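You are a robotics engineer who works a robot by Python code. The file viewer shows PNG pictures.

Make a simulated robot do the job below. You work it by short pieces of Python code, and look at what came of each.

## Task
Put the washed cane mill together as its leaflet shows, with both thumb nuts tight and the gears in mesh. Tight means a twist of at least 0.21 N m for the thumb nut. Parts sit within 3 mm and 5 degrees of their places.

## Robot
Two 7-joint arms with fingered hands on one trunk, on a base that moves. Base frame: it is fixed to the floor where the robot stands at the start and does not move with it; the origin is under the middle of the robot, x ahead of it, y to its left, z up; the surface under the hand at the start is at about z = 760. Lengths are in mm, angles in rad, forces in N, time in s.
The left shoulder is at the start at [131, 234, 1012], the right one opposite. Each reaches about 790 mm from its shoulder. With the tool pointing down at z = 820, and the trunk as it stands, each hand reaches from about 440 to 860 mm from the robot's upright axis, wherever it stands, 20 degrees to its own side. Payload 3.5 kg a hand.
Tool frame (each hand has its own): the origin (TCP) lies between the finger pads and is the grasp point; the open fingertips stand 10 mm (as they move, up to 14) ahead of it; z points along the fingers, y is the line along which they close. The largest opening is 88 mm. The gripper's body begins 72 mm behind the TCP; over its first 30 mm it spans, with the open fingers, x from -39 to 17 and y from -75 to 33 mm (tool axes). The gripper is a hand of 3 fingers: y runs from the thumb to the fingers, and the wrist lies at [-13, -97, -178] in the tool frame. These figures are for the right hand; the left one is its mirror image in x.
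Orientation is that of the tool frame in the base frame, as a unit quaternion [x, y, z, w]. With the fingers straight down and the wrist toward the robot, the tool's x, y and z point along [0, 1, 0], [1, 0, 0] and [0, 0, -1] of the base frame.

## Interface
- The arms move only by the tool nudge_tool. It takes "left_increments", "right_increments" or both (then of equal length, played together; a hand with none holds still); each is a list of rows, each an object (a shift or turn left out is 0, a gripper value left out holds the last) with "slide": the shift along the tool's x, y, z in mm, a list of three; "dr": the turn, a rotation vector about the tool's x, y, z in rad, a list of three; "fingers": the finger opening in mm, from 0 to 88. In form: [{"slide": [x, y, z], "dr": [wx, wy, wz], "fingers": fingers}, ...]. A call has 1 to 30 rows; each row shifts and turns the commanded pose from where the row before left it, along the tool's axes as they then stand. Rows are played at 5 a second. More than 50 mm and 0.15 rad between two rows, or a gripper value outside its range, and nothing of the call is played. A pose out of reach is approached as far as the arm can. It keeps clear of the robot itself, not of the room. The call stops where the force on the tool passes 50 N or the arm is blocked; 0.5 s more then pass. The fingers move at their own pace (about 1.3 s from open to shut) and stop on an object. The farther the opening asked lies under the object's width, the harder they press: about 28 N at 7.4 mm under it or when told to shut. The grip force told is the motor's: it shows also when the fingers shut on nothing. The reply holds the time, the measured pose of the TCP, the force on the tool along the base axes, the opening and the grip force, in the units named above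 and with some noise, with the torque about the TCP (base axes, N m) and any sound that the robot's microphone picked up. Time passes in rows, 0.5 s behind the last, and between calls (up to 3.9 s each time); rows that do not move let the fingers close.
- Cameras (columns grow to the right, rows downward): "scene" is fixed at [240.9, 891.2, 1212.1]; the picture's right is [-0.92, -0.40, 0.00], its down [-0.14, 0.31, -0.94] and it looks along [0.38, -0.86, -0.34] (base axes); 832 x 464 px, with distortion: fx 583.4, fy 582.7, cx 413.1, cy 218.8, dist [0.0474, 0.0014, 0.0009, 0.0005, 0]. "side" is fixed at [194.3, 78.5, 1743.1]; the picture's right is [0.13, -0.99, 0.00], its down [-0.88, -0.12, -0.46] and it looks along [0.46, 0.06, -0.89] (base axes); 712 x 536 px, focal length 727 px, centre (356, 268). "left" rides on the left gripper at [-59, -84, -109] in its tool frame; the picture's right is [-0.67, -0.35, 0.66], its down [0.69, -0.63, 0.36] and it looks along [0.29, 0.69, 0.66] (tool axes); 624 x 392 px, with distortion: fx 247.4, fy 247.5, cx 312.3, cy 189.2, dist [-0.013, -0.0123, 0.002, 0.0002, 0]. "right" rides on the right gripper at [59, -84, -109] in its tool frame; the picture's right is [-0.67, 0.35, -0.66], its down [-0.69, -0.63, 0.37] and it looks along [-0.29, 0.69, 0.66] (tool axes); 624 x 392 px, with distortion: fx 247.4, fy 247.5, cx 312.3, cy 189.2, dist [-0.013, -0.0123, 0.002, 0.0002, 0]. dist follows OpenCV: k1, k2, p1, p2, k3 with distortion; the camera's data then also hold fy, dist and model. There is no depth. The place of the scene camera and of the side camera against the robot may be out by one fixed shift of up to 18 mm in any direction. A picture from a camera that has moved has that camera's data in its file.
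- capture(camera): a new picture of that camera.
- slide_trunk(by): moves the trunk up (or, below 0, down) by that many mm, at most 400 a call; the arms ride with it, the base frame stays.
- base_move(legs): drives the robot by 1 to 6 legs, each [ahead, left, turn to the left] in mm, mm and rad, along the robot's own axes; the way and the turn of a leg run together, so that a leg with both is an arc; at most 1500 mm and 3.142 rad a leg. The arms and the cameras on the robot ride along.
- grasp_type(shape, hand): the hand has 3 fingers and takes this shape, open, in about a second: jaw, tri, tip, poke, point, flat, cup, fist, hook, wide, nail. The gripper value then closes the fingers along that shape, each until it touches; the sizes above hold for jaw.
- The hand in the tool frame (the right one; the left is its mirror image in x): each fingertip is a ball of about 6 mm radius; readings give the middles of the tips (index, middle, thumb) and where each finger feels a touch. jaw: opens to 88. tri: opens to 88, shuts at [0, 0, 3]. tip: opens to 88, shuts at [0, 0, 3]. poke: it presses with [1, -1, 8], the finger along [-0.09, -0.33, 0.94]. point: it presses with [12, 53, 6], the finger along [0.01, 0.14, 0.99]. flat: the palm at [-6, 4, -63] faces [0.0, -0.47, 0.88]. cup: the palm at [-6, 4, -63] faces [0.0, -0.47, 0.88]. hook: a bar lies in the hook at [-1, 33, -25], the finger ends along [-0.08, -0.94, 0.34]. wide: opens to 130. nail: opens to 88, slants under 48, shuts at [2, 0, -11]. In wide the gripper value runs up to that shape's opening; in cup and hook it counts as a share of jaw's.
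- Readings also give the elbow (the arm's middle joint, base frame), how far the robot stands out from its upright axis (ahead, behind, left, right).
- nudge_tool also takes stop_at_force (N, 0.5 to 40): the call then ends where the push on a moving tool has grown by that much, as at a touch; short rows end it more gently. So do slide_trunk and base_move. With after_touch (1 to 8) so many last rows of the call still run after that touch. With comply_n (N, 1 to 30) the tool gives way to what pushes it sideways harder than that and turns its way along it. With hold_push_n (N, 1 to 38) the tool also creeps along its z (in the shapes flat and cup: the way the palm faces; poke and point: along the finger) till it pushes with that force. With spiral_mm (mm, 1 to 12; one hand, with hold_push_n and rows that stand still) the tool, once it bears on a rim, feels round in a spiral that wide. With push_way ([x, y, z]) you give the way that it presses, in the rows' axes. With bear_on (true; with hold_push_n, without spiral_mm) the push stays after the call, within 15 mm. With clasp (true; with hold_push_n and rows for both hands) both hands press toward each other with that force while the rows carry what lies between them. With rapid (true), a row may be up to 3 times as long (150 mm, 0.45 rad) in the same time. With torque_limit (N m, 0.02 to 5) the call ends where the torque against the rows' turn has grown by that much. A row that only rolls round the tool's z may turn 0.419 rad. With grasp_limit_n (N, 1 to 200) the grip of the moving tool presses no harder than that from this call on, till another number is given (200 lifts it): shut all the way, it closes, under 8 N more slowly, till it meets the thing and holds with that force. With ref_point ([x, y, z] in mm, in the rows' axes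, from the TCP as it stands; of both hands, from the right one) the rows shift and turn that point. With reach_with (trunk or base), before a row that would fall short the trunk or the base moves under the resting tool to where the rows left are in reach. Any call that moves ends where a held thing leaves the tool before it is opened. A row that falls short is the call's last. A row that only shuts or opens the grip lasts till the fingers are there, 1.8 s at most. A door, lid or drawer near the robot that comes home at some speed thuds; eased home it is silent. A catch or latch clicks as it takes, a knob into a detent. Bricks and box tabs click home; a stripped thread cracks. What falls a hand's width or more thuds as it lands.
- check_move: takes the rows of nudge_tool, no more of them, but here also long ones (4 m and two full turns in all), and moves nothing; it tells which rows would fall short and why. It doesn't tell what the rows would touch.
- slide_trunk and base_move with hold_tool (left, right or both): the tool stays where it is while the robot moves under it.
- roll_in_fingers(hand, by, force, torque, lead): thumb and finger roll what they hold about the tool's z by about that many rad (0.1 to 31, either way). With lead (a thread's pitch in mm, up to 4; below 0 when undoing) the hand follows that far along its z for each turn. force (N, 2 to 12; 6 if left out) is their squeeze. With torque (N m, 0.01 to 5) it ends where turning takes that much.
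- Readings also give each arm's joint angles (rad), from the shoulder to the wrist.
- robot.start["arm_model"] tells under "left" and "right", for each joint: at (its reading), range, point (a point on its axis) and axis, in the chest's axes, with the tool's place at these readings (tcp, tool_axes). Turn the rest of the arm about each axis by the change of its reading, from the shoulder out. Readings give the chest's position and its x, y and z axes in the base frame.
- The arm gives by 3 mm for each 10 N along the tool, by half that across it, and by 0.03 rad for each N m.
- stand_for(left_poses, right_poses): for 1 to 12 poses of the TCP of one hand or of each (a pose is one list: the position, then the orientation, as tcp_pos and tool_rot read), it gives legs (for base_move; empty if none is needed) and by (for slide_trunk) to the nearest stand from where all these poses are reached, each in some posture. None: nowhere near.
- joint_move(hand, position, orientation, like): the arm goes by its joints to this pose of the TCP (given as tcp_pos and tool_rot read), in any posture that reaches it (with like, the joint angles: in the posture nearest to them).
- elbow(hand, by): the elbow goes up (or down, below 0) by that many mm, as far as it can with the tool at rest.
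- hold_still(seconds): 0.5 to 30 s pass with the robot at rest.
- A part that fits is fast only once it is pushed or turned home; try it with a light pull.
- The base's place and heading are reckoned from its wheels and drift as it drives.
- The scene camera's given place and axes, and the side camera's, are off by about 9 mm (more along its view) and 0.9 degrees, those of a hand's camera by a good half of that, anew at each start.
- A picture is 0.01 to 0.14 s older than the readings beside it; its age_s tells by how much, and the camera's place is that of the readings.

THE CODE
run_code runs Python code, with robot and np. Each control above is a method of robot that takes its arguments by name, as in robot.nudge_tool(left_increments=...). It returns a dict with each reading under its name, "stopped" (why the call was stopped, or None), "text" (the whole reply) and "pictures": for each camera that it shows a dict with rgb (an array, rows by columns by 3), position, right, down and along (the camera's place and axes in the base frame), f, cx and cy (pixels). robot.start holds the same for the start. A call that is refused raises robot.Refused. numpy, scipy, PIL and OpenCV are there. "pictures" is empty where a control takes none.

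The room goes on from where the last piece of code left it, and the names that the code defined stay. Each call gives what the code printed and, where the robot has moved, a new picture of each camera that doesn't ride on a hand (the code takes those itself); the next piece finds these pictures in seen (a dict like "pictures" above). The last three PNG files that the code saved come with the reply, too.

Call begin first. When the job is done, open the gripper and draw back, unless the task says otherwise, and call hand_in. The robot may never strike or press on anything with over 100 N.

Request:
begin()

```text
The code runs in /workdir/runs/start0.
time_s: 0.0
left_tcp_pos: [426.1, 320.5, 1121.7]
left_tool_rot: [0.706, 0.708, 0.001, 0.0]
left_ft_force: [-0.3, -0.1, -0.1]
left_torque: [0.0, -0.02, 0.03]
left_grip_width: 87.6
left_finger_force: 0.1
left_shape: jaw
left_fingertips: [[-5.0, 49.3, 1.4], [9.1, 49.4, 2.9], [-0.3, -50.3, 1.1]]
left_joint angles: [1.728, 1.778, -0.396, 2.016, 2.639, -2.293, 1.639]
left_elbow: [199.6, 509.5, 1113.4]
right_tcp_pos: [567.0, -116.9, 1068.9]
right_tool_rot: [0.707, 0.707, -0.001, -0.001]
right_ft_force: [0.5, 0.3, -0.2]
right_torque: [-0.02, -0.01, 0.01]
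right_grip_width: 87.3
right_finger_force: 0.1
right_shape: jaw
right_fingertips: [[5.6, 49.1, 2.2], [-9.0, 50.4, 2.7], [-0.2, -50.4, 1.3]]
right_joint angles: [2.346, 1.143, -1.344, 1.768, -2.187, 1.847, -2.571]
right_elbow: [345.7, -378.3, 1174.7]
trunk travel left (down, up): [-100.0, 355.0]
robot x, y, heading: [-1.3, -1.0, 0.001]
stands out: [631.0, 241.0, 576.0, 442.0]
chest position: [71.4, 2.0, 1008.6]
chest axes: [[0.9449, -0.0002, -0.3275], [0.0, 1.0, -0.0007], [0.3275, 0.0007, 0.9449]]
at 0 s; pictures: scene, side
```

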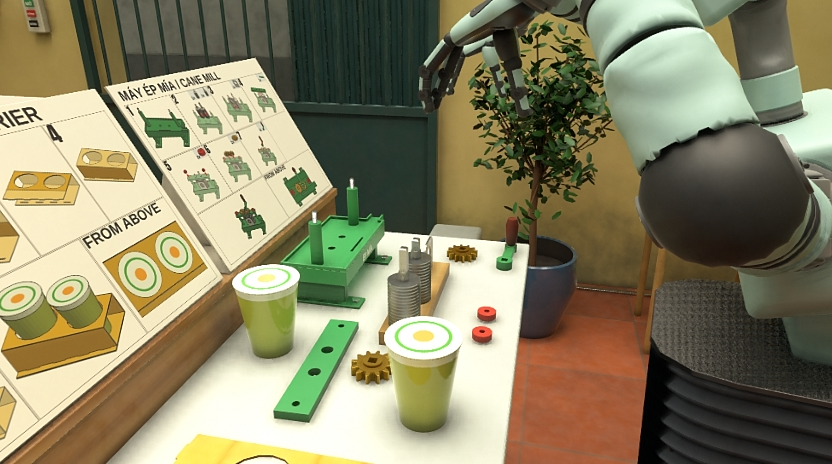

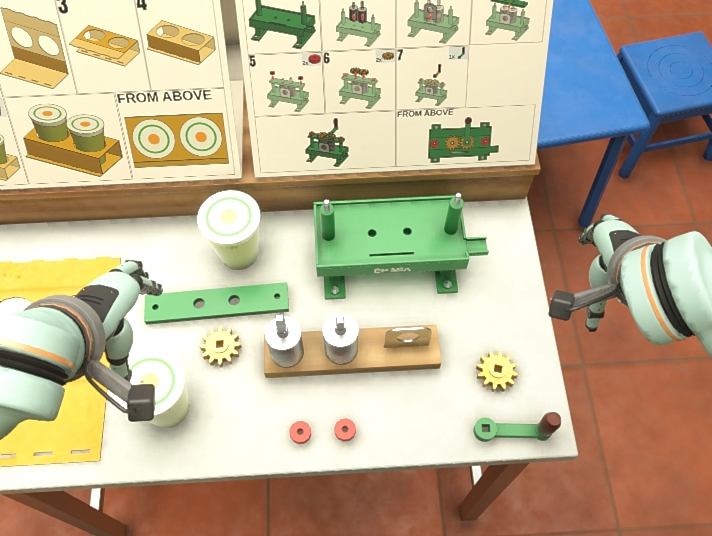

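```python
from PIL import Image
import cv2, json
print(robot.start.keys())
print(robot.start["arm_model"])
for k,v in robot.start["pictures"].items():
    print(k,{a:b for a,b in v.items() if a!='rgb'})
def save(name,img,s=1,box=None):
    if box: img=img[box[1]:box[3],box[0]:box[2]]
    if s!=1: img=cv2.resize(img,None,fx=s,fy=s,interpolation=cv2.INTER_CUBIC)
    Image.fromarray(img).save(name)
save('a.png',robot.start["pictures"]['side']['rgb'],4,(235,0,560,180))
r=robot.capture(camera='left'); print(r.keys()); L=r['pictures']['left']; print({a:b for a,b in L.items() if a!='rgb'})
r=robot.capture(camera='right'); R=r['pictures']['right']
save('l.png',L['rgb'],2); save('r.png',R['rgb'],2)
```

```text
dict_keys(['stopped', 'text', 'time_s', 'left_tcp_pos', 'left_tool_rot', 'left_ft_force', 'left_torque', 'left_grip_width', 'left_finger_force', 'left_shape', 'left_fingertips', 'left_joint angles', 'left_elbow', 'right_tcp_pos', 'right_tool_rot', 'right_ft_force', 'right_torque', 'right_grip_width', 'right_finger_force', 'right_shape', 'right_fingertips', 'right_joint angles', 'right_elbow', 'trunk travel left (down, up)', 'robot x, y, heading', 'stands out', 'chest position', 'chest axes', 'pictures', 'arm_model'])
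{'left': {'at': [1.7277, 1.77867, -0.39532, 2.01533, 2.63946, -2.29284, 1.63939], 'range': [[-1.15192, 2.96706], [-0.40143, 2.56563], [-2.56563, 2.56563], [0.03491, 2.51327], [-2.86234, 2.86234], [-2.86234, 2.86234], [-3.00197, 3.00197]], 'point': [[35.5, 172.3, 0.3], [55.1, 232.8, 22.4], [63.1, 318.4, 50.3], [88.6, 508.7, 142.0], [109.4, 465.6, 225.2], [142.4, 330.0, 360.5], [188.2, 330.1, 330.0]], 'axis': [[0.0015, -0.9551, -0.2962], [-0.1602, -0.2926, 0.9427], [-0.0893, -0.9469, -0.309], [0.9689, -0.0107, -0.2473], [-0.17, 0.6974, -0.6962], [-0.8954, 0.0583, -0.4414], [-0.8321, -0.001, 0.5547]], 'slides': [False, False, False, False, False, False, False], 'tcp': [292.7, 317.5, 224.7], 'tool_axes': [[-0.0012, 1.0, 0.0], [0.9437, 0.0011, 0.3307], [0.3307, 0.0004, -0.9437]]}, 'right': {'at': [2.34555, 1.14389, -1.34478, 1.76837, -2.1869, 1.84673, -2.57122], 'range': [[-1.15192, 2.96706], [-0.40143, 2.56563], [-2.56563, 2.56563], [0.03491, 2.51327], [-2.86234, 2.86234], [-2.86234, 2.86234], [-3.00197, 3.00197]], 'point': [[35.6, -173.8, 0.1], [49.7, -231.2, 32.4], [92.4, -283.3, 92.6], [202.4, -381.3, 246.1], [241.7, -309.4, 296.0], [292.6, -131.8, 356.4], [338.4, -131.7, 325.8]], 'axis': [[-0.001, -0.9555, 0.2948], [0.7024, -0.2105, -0.6799], [0.4723, -0.5768, 0.6665], [-0.8039, 0.0283, 0.5941], [0.2618, 0.9137, 0.3108], [0.1558, 0.7294, -0.6662], [0.8316, 0.0008, -0.5554]], 'slides': [False, False, False, False, False, False, False], 'tcp': [442.7, -118.9, 220.5], 'tool_axes': [[-0.0005, 1.0, 0.0007], [0.944, 0.0003, 0.3299], [0.3299, 0.0008, -0.944]]}}
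scene {'position': array([ 240.9,  891.2, 1212.1]), 'right': array([-0.9171, -0.3987,  0.    ]), 'down': array([-0.1352,  0.311 , -0.9407]), 'along': array([ 0.3751, -0.8627, -0.3392]), 'f': 583.4, 'cx': 413.1, 'cy': 218.8, 'fy': 582.7, 'dist': array([0.0474, 0.0014, 0.0009, 0.0005, 0.    ]), 'model': 'radial', 'age_s': 0.051}
right {'position': array([ 484.1,  -57.7, 1179.6]), 'right': array([ 0.3491, -0.6687,  0.6564]), 'down': array([-0.6311, -0.6857, -0.3629]), 'along': array([ 0.6928, -0.2875, -0.6613]), 'f': 247.4, 'cx': 312.3, 'cy': 189.2, 'fy': 247.5, 'dist': array([-0.013 , -0.0123,  0.002 ,  0.0002,  0.    ]), 'model': 'radial', 'age_s': 0.027}
left {'position': array([ 342.1,  262.3, 1231.9]), 'right': array([-0.3495, -0.6701, -0.6549]), 'down': array([-0.6309,  0.685 , -0.3643]), 'along': array([ 0.6926,  0.2858, -0.6622]), 'f': 247.4, 'cx': 312.3, 'cy': 189.2, 'fy': 247.5, 'dist': array([-0.013 , -0.0123,  0.002 ,  0.0002,  0.    ]), 'model': 'radial', 'age_s': 0.04}
side {'position': array([ 194.3,   78.5, 1743.1]), 'right': array([ 0.1319, -0.9913,  0.    ]), 'down': array([-0.8793, -0.117 , -0.4617]), 'along': array([ 0.4577,  0.0609, -0.887 ]), 'f': 727.0, 'cx': 356.0, 'cy': 268.0, 'age_s': 0.042}
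dict_keys(['stopped', 'text', 'taken', 'pictures'])
{'position': array([ 342.1,  262.3, 1231.9]), 'right': array([-0.3495, -0.6701, -0.6549]), 'down': array([-0.6309,  0.685 , -0.3643]), 'along': array([ 0.6926,  0.2858, -0.6622]), 'f': 247.4, 'cx': 312.3, 'cy': 189.2, 'fy': 247.5, 'dist': array([-0.013 , -0.0123,  0.002 ,  0.0002,  0.    ]), 'model': 'radial', 'age_s': 0.04}
at 0 s; pictures: a.png, l.png, r.png
```

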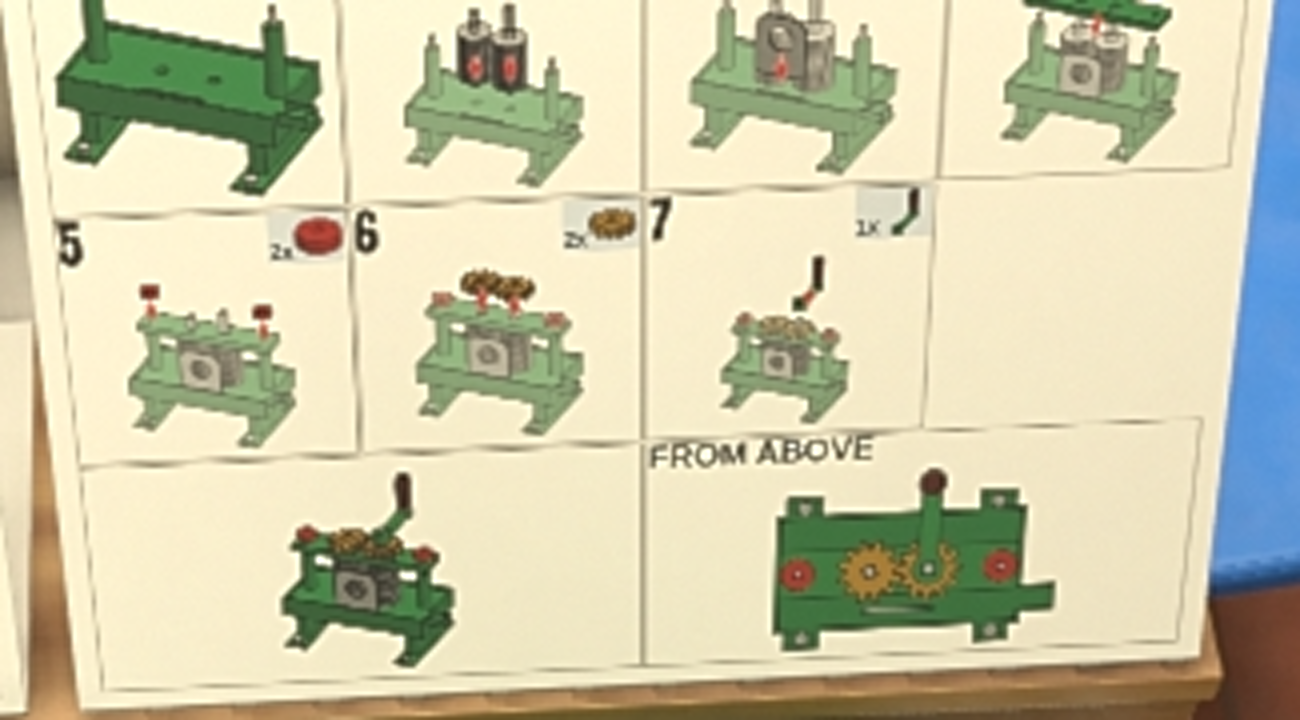

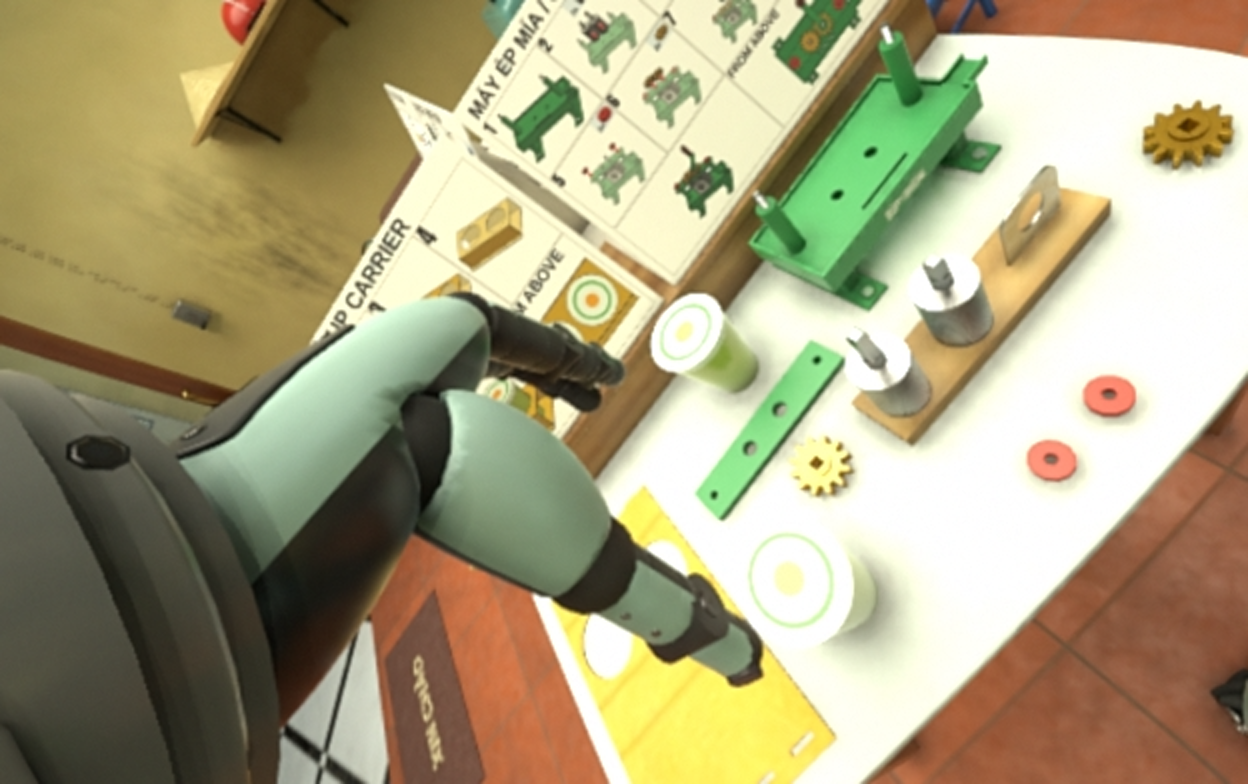

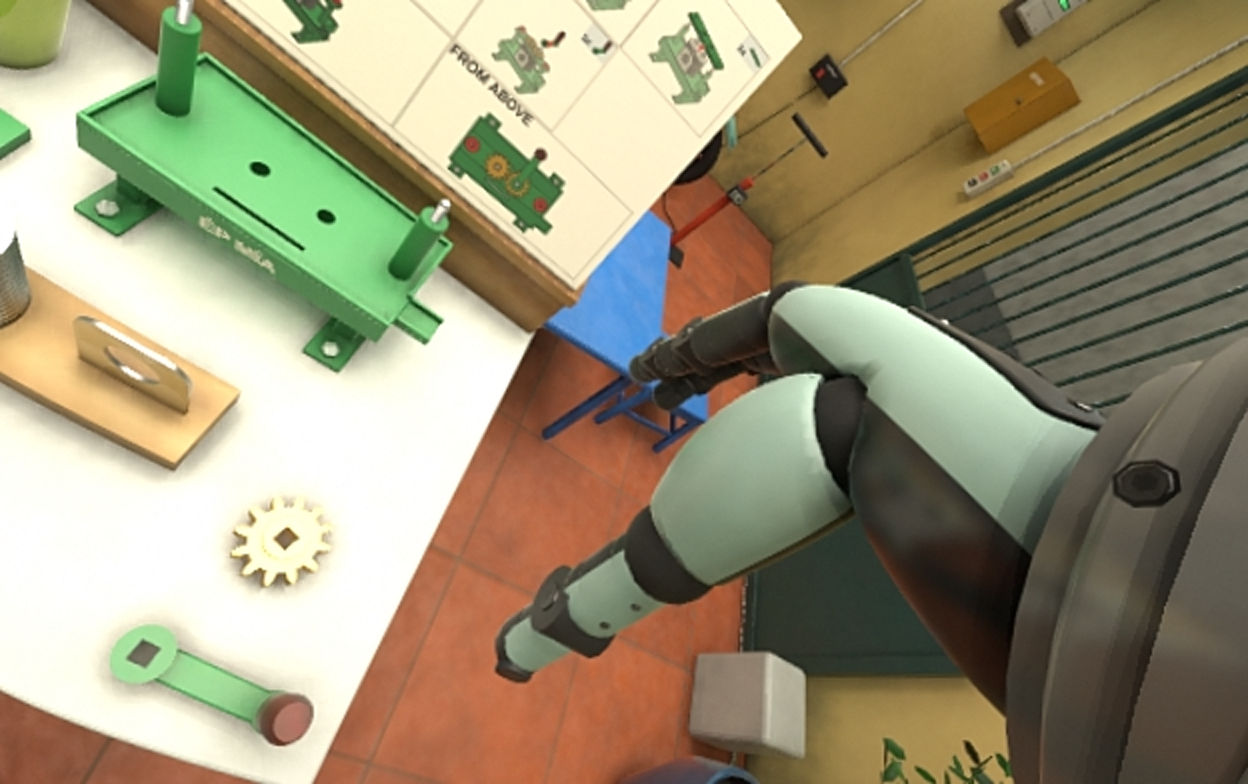

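```python
S0=robot.start["pictures"]
save('a.png',S0['scene']['rgb'],5,(100,50,340,280))
save('b.png',S0['side']['rgb'],3,(130,180,590,470))
save('c.png',S0['scene']['rgb'],4,(230,170,540,440))
```

```text
at 0 s; pictures: a.png, b.png, c.png
```

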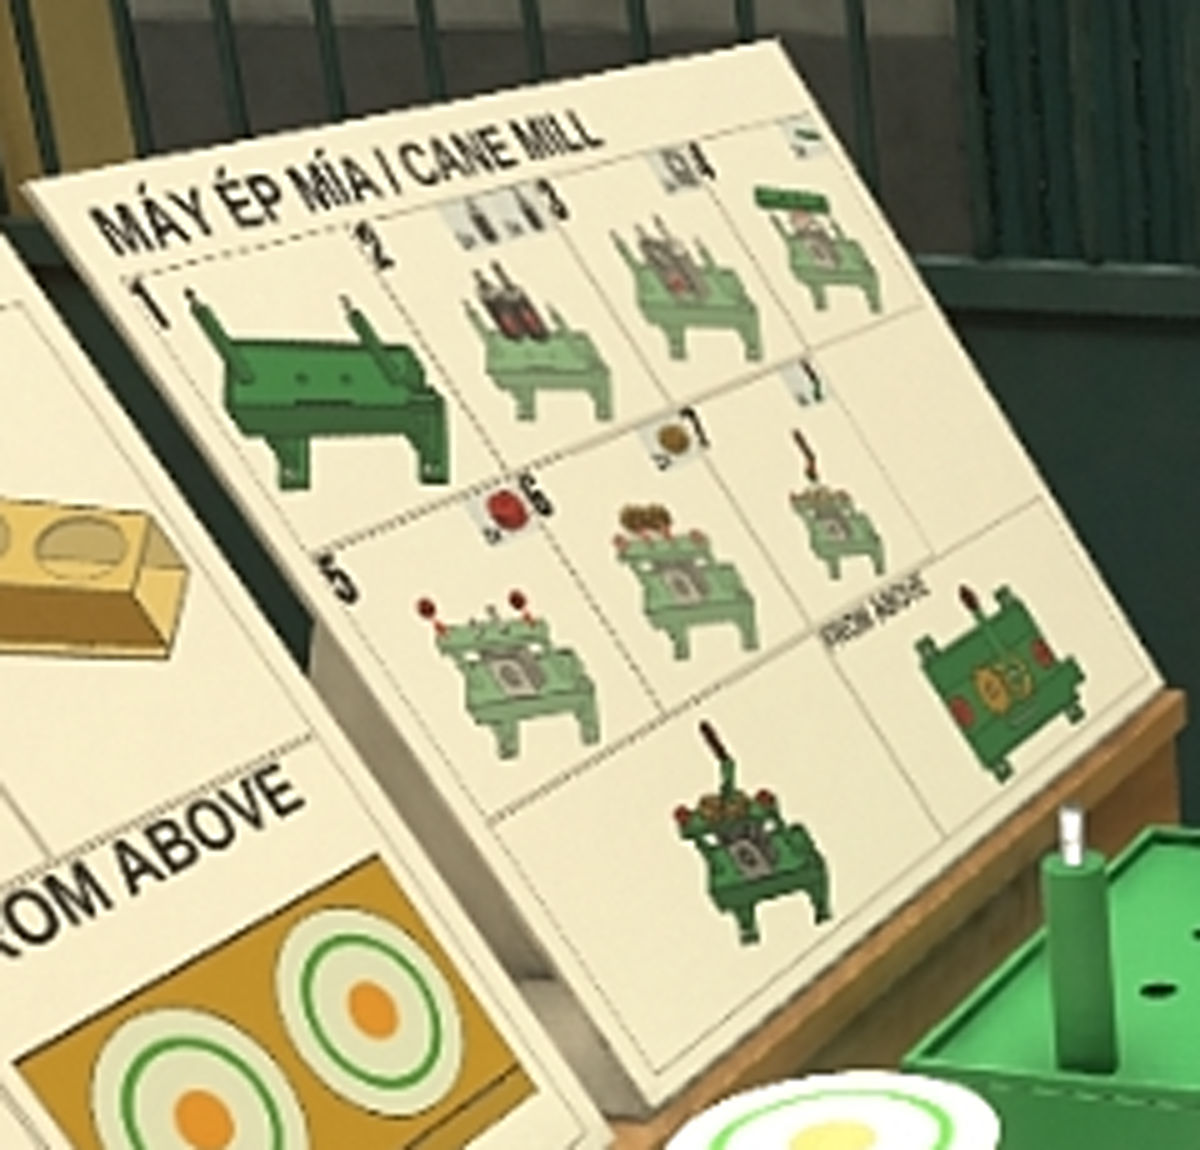

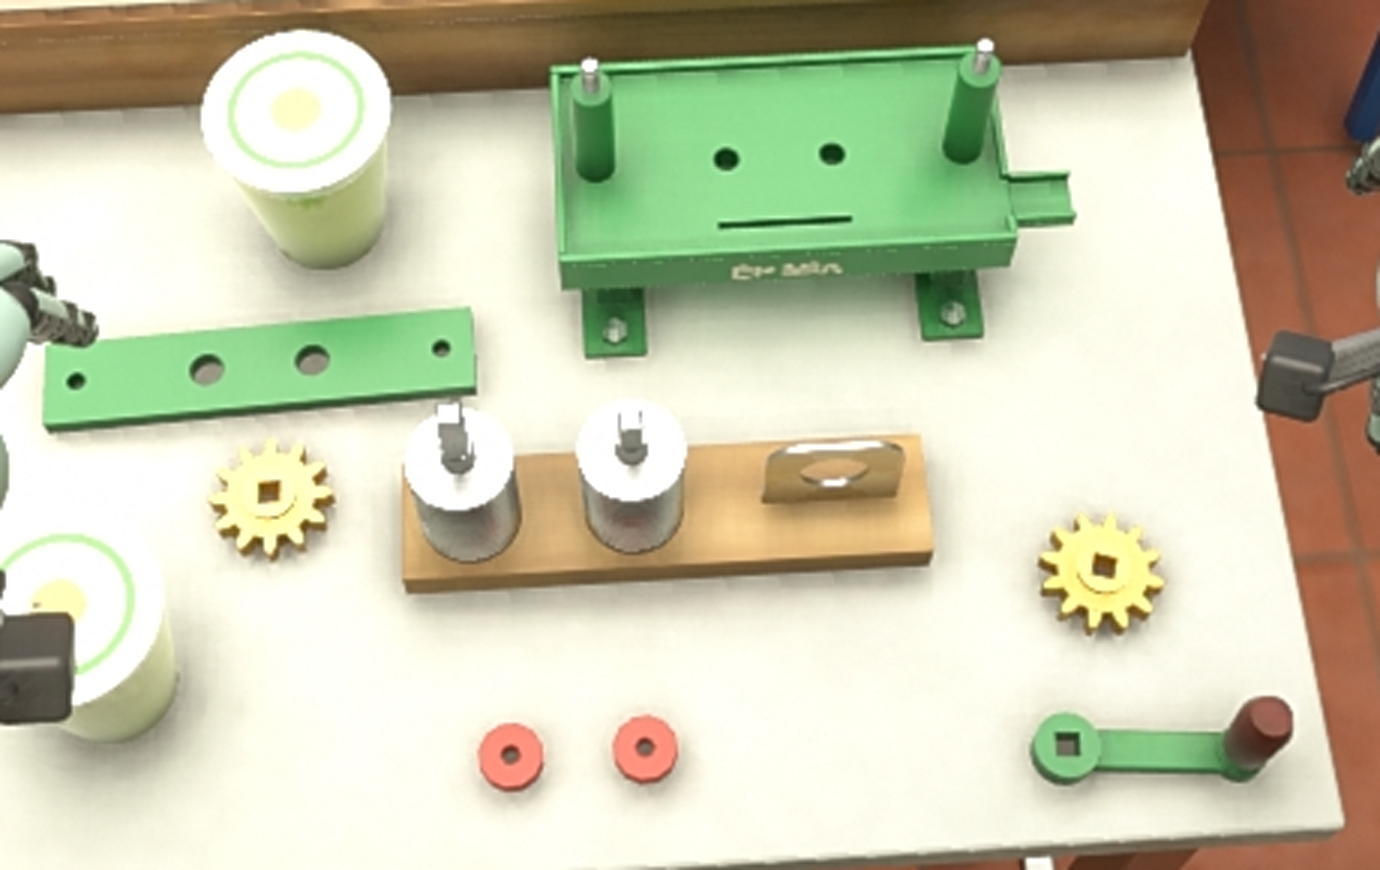

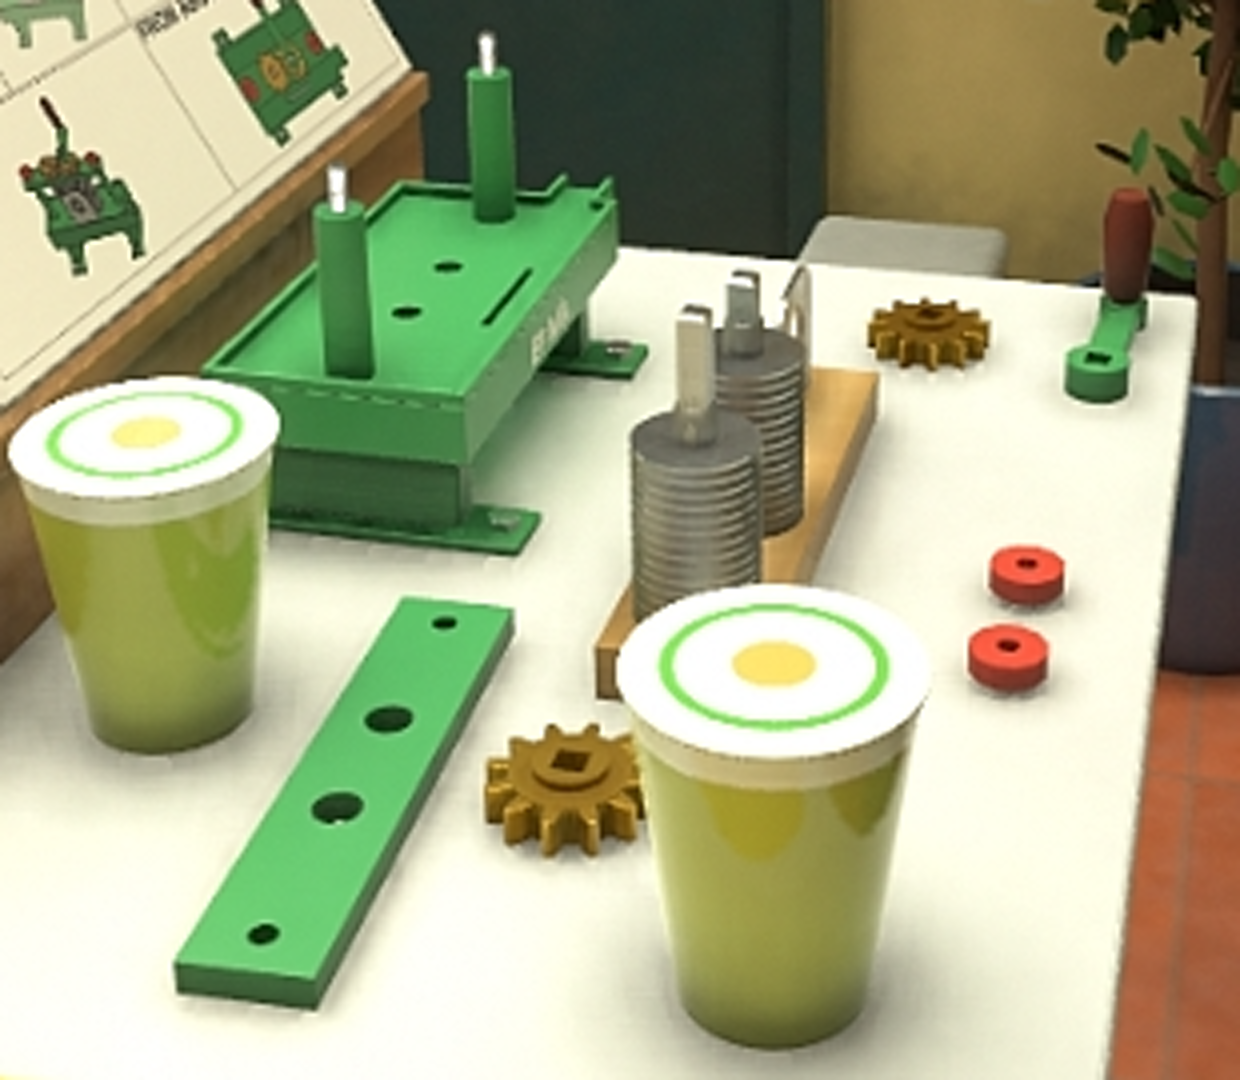

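```python
from scipy.spatial.transform import Rotation as Rot
from scipy.optimize import least_squares
np.set_printoptions(precision=2,suppress=True,linewidth=160)
def camR(c): return np.array([c['right'],c['down'],c['along']],float)
def camK(c): return np.array([[c['f'],0,c['cx']],[0,c.get('fy',c['f']),c['cy']],[0,0,1.]])
def camD(c): return np.array(c.get('dist',np.zeros(5)),float)
def proj(c,P):
    P=np.atleast_2d(np.array(P,float)); q=(P-c['position'])@camR(c).T
    x=q[:,0]/q[:,2]; y=q[:,1]/q[:,2]; k1,k2,p1,p2,k3=camD(c); r2=x*x+y*y
    g=1+k1*r2+k2*r2**2+k3*r2**3
    xd=x*g+2*p1*x*y+p2*(r2+2*x*x); yd=y*g+p1*(r2+2*y*y)+2*p2*x*y
    return np.stack([c['f']*xd+c['cx'],c.get('fy',c['f'])*yd+c['cy']],1)
def ray(c,uv):
    p=cv2.undistortPointsIter(np.array(uv,float).reshape(-1,1,2),camK(c),camD(c),None,None,(cv2.TERM_CRITERIA_COUNT,40,0)).reshape(-1,2)
    d=np.c_[p,np.ones(len(p))]@camR(c); d/=np.linalg.norm(d,axis=1)[:,None]
    return d if len(d)>1 else d[0]
def onz(c,uv,z):
    d=ray(c,uv)
    if d.ndim==1: return c['position']+d*(z-c['position'][2])/d[2]
    return c['position']+d*((z-c['position'][2])/d[:,2])[:,None]
def tri(obs):
    A=np.zeros((3,3));b=np.zeros(3)
    for c,uv in obs:
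        d=ray(c,uv);M=np.eye(3)-np.outer(d,d);A+=M;b+=M@c['position']
    P=np.linalg.solve(A,b)
    return P,[float(np.round(np.linalg.norm(np.cross(P-c['position'],ray(c,uv))),1)) for c,uv in obs]
sd=lambda x,y:(S0['side'],(130+(x+.5)/3-.5,180+(y+.5)/3-.5))
sc=lambda x,y:(S0['scene'],(230+(x+.5)/4-.5,170+(y+.5)/4-.5))
l_=lambda x,y:(S0['left'],(x/2-.25,y/2-.25))
r_=lambda x,y:(S0['right'],(x/2-.25,y/2-.25))
pts={'holeL':[sd(726,158),sc(406,312),l_(837,194),r_(260,169)],
'holeR':[sd(832,153),sc(448,267),l_(871,152),r_(326,216)],
'studL':[sd(590,65),sc(337,168),l_(758,197)],
'studR':[sd(985,46),sc(487,35),l_(885,31),r_(445,204)],
'nut1':[sd(511,755),sc(1008,646),l_(1051,459)],
'nut2':[sd(645,747),sc(1027,564),l_(1109,395)],
'gear1':[sd(269,491),sc(570,761),l_(817,463)],
'gear2':[sd(1105,566),sc(930,314),l_(1189,124),r_(286,538)],
'crank':[sd(1067,744),sc(1098,358),r_(144,653)],
'handle':[sd(1271,716),sc(1129,193),r_(290,720)],
'rolLong':[sd(450,413),sc(694,312),l_(856,337)],
'rolShort':[sd(630,418),sc(743,276),l_(934,264)],
'br1':[sd(76,381),sc(263,934),l_(714,495)],
'br2':[sd(207,369),sc(337,807),l_(750,448)],
'br3':[sd(312,360),sc(388,718),l_(780,409)],
'br4':[sd(441,348),sc(444,623),l_(817,359)],
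'cup1':[sd(296,108),sc(145,432),l_(685,330)],
'cup2':[sd(58,602),sc(774,664),l_(790,578)],
'slotL':[sd(720,225),sc(485,323),r_(215,189)],
'slotR':[sd(851,219),sc(530,270),l_(905,155),r_(304,248)],
}
for k,o in pts.items(): print(k,*tri(o))
```

```text
holeL [725.88 125.6  834.43] [1.9, 4.8, 7.9, 6.0]
holeR [734.67  75.55 834.88] [1.4, 4.8, 8.1, 5.5]
studL [709.48 191.42 923.21] [4.6, 2.2, 5.9]
studR [746.37  14.42 920.68] [0.9, 6.5, 10.6, 5.1]
nut1 [439.47 191.01 781.56] [5.3, 1.9, 5.6]
nut2 [450.36 132.56 781.68] [5.3, 2.4, 6.2]
gear1 [544.99 322.71 787.96] [4.0, 0.5, 4.0]
gear2 [561.1  -69.85 785.47] [2.6, 4.7, 7.7, 3.1]
crank [475.8  -58.75 786.07] [2.5, 1.0, 2.7]
handle [ 483.73 -134.79  838.91] [2.6, 0.8, 2.5]
rolLong [545.   226.69 905.61] [4.9, 1.4, 5.5]
rolShort [559.04 152.84 888.6 ] [4.7, 2.3, 6.0]
br1 [590.08 427.98 783.31] [3.3, 0.2, 3.3]
br2 [604.38 367.05 783.25] [3.5, 0.1, 3.6]
br3 [615.86 317.8  783.23] [3.7, 0.4, 3.7]
br4 [630.39 257.02 783.28] [3.9, 0.6, 4.2]
cup1 [698.39 327.8  878.05] [2.7, 1.0, 3.1]
cup2 [452.74 376.12 875.59] [3.3, 0.2, 3.2]
slotL [688.02 120.8  836.65] [4.1, 1.2, 3.6]
slotR [701.03  63.76 834.03] [2.2, 5.4, 9.2, 5.8]
at 0 s; pictures: none, as the robot has not moved
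```

```python
import time, pickle
ST=dict(robot.start)
def upd(r):
    global ST
    for k,v in r.items():
        if k not in('pictures',): ST[k]=v
    return r
def pose(h): return np.array(ST[h+'_tcp_pos'],float),Rot.from_quat(ST[h+'_tool_rot']).as_matrix()
RD=np.array([[0,1,0],[1,0,0],[0,0,-1.]])
def Rz(deg): return Rot.from_euler('z',deg,degrees=True).as_matrix()
def Rx(deg): return Rot.from_euler('x',deg,degrees=True).as_matrix()
def Ry(deg): return Rot.from_euler('y',deg,degrees=True).as_matrix()
def down(yaw=0): return Rz(yaw)@RD
def mkrows(p0,R0,p1,R1,step=40,astep=0.12,n=None):
    rv=Rot.from_matrix(R0.T@R1).as_rotvec()
    if n is None: n=max(1,int(np.ceil(np.linalg.norm(p1-p0)/step)),int(np.ceil(np.linalg.norm(rv)/astep)))
    rows=[];R=R0.copy()
    for i in range(n):
        rows.append({'slide':[float(x) for x in R.T@(p1-p0)/n],'dr':[float(x) for x in rv/n]})
        R=R@Rot.from_rotvec(rv/n).as_matrix()
    return rows
def brief(h,r=None):
    p,R=pose(h); e=Rot.from_matrix(R@RD.T).as_euler('ZYX',degrees=True)
    print(h,'t=%.1f'%ST['time_s'],'p',p,'yaw/pitch/roll',e,'F',np.array(ST[h+'_ft_force']),'T',np.array(ST[h+'_torque']),'w',ST[h+'_grip_width'],'gf',ST[h+'_finger_force'],'STOP:' if ST['stopped'] else '',ST['stopped'] or '')
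def nudge(h,rows,quiet=False,**kw):
    r=upd(robot.nudge_tool(**{h+'_increments':rows},**kw))
    if not quiet: brief(h)
    for ln in r['text'].split('\n'):
        if any(w in ln.lower() for w in('sound','heard','short','thud','click','crack')): print('   >>',ln)
    return r
def goto(h,p,R=None,step=40,astep=0.12,fingers=None,quiet=False,**kw):
    p0,R0=pose(h)
    if R is None: R=R0
    rows=mkrows(p0,R0,np.array(p,float),R,step,astep)
    if fingers is not None: rows[0]['fingers']=fingers
    r=None
    for i in range(0,len(rows),30):
        r=nudge(h,rows[i:i+30],quiet=quiet,**kw)
        if r['stopped']: break
    return r
def chk(h,p,R):
    p0,R0=pose(h)
    r=robot.check_move(**{h+'_increments':mkrows(p0,R0,np.array(p,float),R,step=60,astep=0.2)})
    print(r['text']); return r
VIEWS=[]
def cap(h,name=None,s=2):
    c=robot.capture(camera=h)['pictures'][h]; c['cam']=h; c['id']=len(VIEWS)
    if h in('left','right'): c['tool']=pose(h)
    VIEWS.append(c)
    if name: save(name,c['rgb'],s)
    return c
r=upd(robot.hold_still(seconds=0.5)); print(r['text'])
chk('right',[730,75,960],down(11));chk('right',[730,190,960],down(11));chk('left',[730,75,960],down(11));chk('left',[730,75,1050],down(11));chk('right',[730,75,1050],down(11))
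```

```text
time_s: 0.5
left_tcp_pos: [425.6, 320.6, 1121.9]
left_tool_rot: [0.706, 0.708, 0.0, -0.001]
left_ft_force: [0.8, 0.7, 0.3]
left_mean force: [0.26, -0.39, 0.15]
left_torque: [0.0, 0.01, 0.0]
left_grip_width: 87.6
left_finger_force: 0.0
left_shape: jaw
left_fingertips: [[-5.0, 49.3, 1.4], [9.1, 49.4, 2.9], [-0.3, -50.3, 1.1]]
left_joint angles: [1.73, 1.78, -0.396, 2.014, 2.642, -2.295, 1.641]
left_elbow: [199.6, 509.5, 1113.4]
right_tcp_pos: [567.3, -117.1, 1068.7]
right_tool_rot: [0.707, 0.707, -0.002, -0.001]
right_ft_force: [-0.6, 0.1, -0.1]
right_mean force: [0.07, 0.04, 0.18]
right_torque: [0.0, 0.01, 0.03]
right_grip_width: 87.3
right_finger_force: 0.1
right_shape: jaw
right_fingertips: [[5.6, 49.1, 2.2], [-9.0, 50.4, 2.7], [-0.2, -50.4, 1.3]]
right_joint angles: [2.346, 1.143, -1.346, 1.766, -2.187, 1.847, -2.573]
right_elbow: [345.7, -378.3, 1174.7]
trunk travel left (down, up): [-100.0, 355.0]
robot x, y, heading: [-1.3, -1.0, 0.001]
stands out: [631.0, 241.0, 576.0, 442.0]
chest position: [71.4, 2.0, 1008.6]
chest axes: [[0.9449, -0.0003, -0.3275], [0.0, 1.0, -0.0008], [0.3275, 0.0008, 0.9449]]
every row is in reach
right fingertips at the last pose, as now bent (base frame): [[776.0, 88.0, 961.0], [780.0, 75.0, 960.0], [680.0, 65.0, 961.0]]
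right hand would fall short: row 6, 7 (row 6: the arm would meet the robot's body; short by 34.0 mm and 0.017 rad; no clear posture reaches the last pose from here; it does with the base 200.0 mm ahead and 0.0 to the left; with reach_with the robot looks for a place from which the rows are in reach)
right fingertips at the last pose, as now bent (base frame): [[776.0, 203.0, 961.0], [779.0, 190.0, 960.0], [680.0, 180.0, 961.0]]
every row is in reach
left fingertips at the last pose, as now bent (base frame): [[779.0, 76.0, 961.0], [777.0, 90.0, 960.0], [681.0, 62.0, 962.0]]
every row is in reach
left fingertips at the last pose, as now bent (base frame): [[779.0, 76.0, 1051.0], [777.0, 90.0, 1050.0], [680.0, 63.0, 1052.0]]
right hand would fall short: row 5 (row 5: joint 7 at its end (1 is at the shoulder); short by 32.0 mm and 0.017 rad; no clear posture reaches the last pose from here; it does with the base 100.0 mm ahead and 0.0 to the left; it does with the tool turned by [0.436, -0.297, 0.0] rad about the base axes; with reach_with the robot looks for a place from which the rows are in reach)
right fingertips at the last pose, as now bent (base frame): [[775.0, 88.0, 1051.0], [779.0, 75.0, 1050.0], [679.0, 64.0, 1051.0]]
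at 1 s; pictures: scene, side
```

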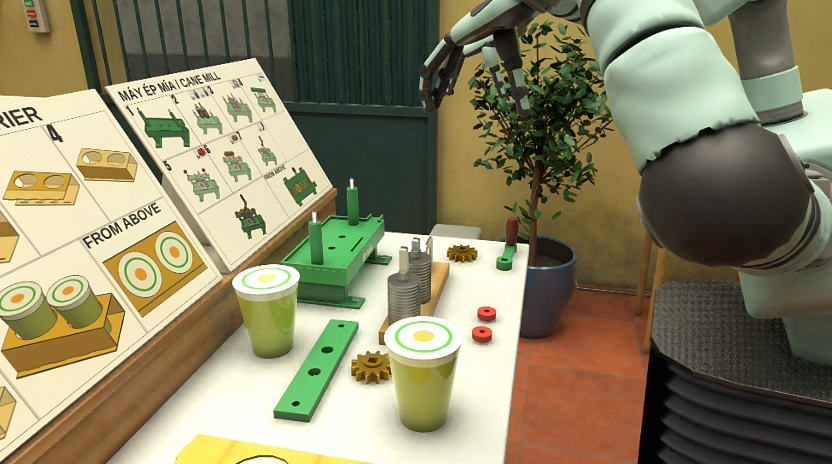

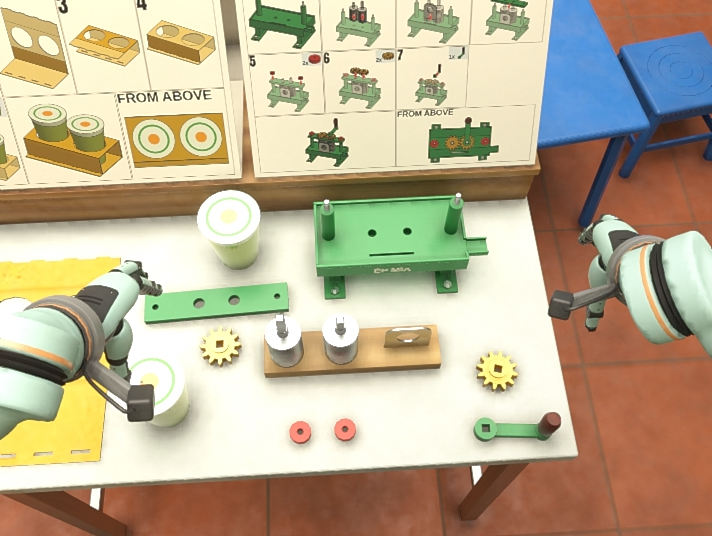

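```python
print(tri([(S0['side'],(254,177.5)),(S0['scene'],(230,272)),l_(677,283)]))
print(tri([(S0['side'],(536,164)),(S0['scene'],(333,188)),r_(577,290)]))
print(tri([(S0['scene'],(255,58)),r_(802,36)]))
print(tri([(S0['scene'],(105,87)),l_(452,112)]))
# table corner
print(tri([sd(1342,825),sc(1196,297)]), tri([sd(1190,57),r_(532,333)]))
```

```text
(array([776.05, 307.07, 863.05]), [1.0, 0.8, 1.4])
(array([ 854.43, -103.4 ,  862.96]), [2.0, 0.5, 1.8])
(array([ 999.5 ,  -76.75, 1115.14]), [3.6, 3.6])
(array([ 917.73,  336.16, 1114.92]), [1.8, 1.8])
(array([ 457.66, -182.46,  772.86]), [0.9, 0.9]) (array([ 855.1 , -108.49,  771.7 ]), [2.4, 2.4])
at 1 s; pictures: none, as the robot has not moved
```

```python
Rv=Rz(11)@Ry(-29)@RD
print(Rv)
n=np.array([-0.85,-0.165,0.5])
tgt=np.array([900,140,1020.]); cam=tgt+250*n; p=cam+Rv@np.array([59,84,109.])
print(p, (p-np.array([776,307,863]))@n, (p+Rv@np.array([0,62,9])-np.array([776,307,863]))@n)
r=chk('left',p,Rv)
if 'every row' in r['text']:
    goto('left',p,Rv)
    c=cap('left'); 
    img=cv2.resize(c['rgb'],None,fx=2.5,fy=2.5,interpolation=cv2.INTER_CUBIC); Image.fromarray(img).save('l.png')
```

```text
[[-0.19  0.86  0.48]
 [ 0.98  0.17  0.09]
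 [ 0.    0.48 -0.87]]
[ 800.23  180.77 1090.39] 113.92480653214088 74.28724502490039
every row is in reach
left fingertips at the last pose, as now bent (base frame): [[844.0, 181.0, 1115.0], [843.0, 195.0, 1115.0], [758.0, 170.0, 1068.0]]
left t=4.0 p [ 799.6  176.6 1092. ] yaw/pitch/roll [ 10.82 -29.04  -0.04] F [ 0.4  0.4 -0.1] T [ 0.   -0.03  0.01] w 87.7 gf 0.1
at 4 s; pictures: scene, side, l.png
```

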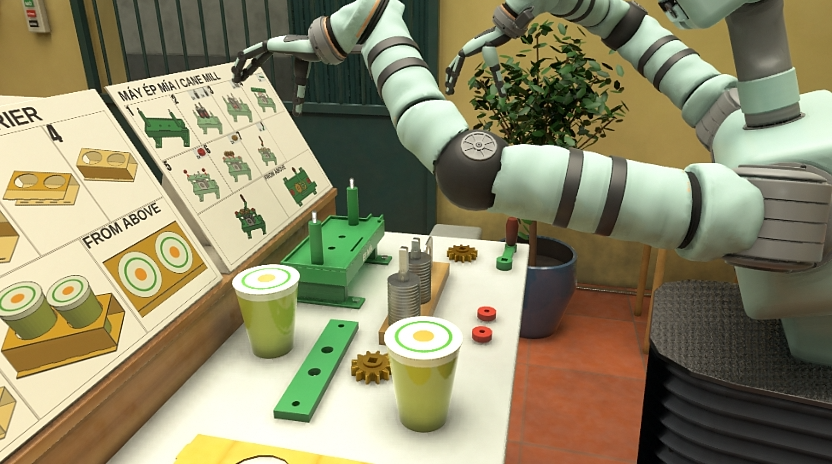

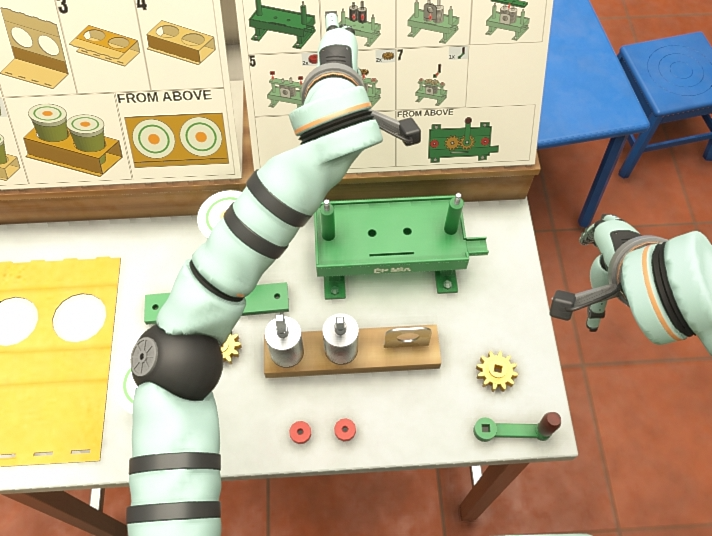

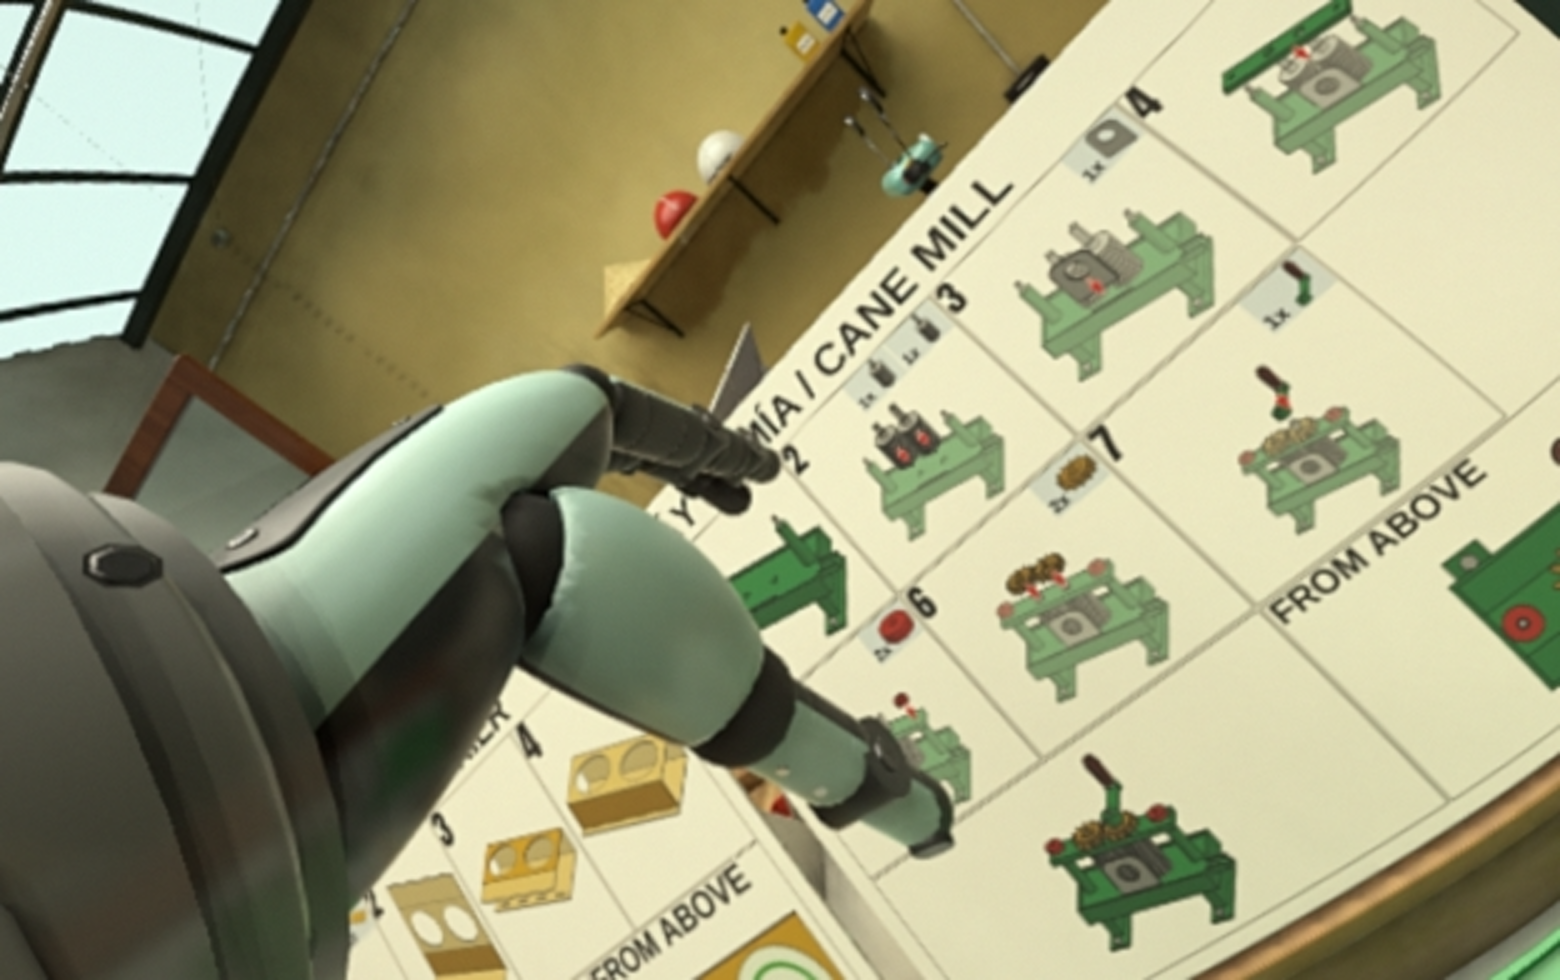

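```python
r=upd(robot.hold_still(seconds=0.5)); brief('left'); print(ST['left_elbow'],ST['left_joint angles'],ST['chest position'])
def rect(c,O,ex,ey,w,h,res):
    u,v=np.meshgrid(np.arange(int(w*res))/res,np.arange(int(h*res))/res)
    P=np.array(O)+u[...,None]*np.array(ex)+v[...,None]*np.array(ey)
    uv=proj(c,P.reshape(-1,3)).reshape(u.shape+(2,)).astype(np.float32)
    return cv2.remap(c['rgb'],uv[...,0],uv[...,1],cv2.INTER_CUBIC)
cs=[cap('left') for i in range(4)]
c=dict(cs[0]); c['rgb']=np.mean([x['rgb'] for x in cs],0).astype(np.uint8)
ex=np.array([78,-410,0.]);ex/=np.linalg.norm(ex); ey=-np.array([143,28,252.]);ey/=np.linalg.norm(ey)
save('a.png',rect(c,np.array([917.7,336,1115])+ex*60,ex,ey,370,290,4))
```

```text
left t=4.5 p [ 799.7  176.6 1092. ] yaw/pitch/roll [ 10.82 -29.04  -0.04] F [0.3 0.1 0.4] T [-0.04  0.   -0.01] w 87.7 gf 0.0  
[426.2, 301.0, 1049.2] [1.869, 0.702, -0.642, 1.094, 0.932, -1.597, 1.218] [74.6, -0.1, 1005.9]
at 5 s; pictures: scene, side, a.png
```

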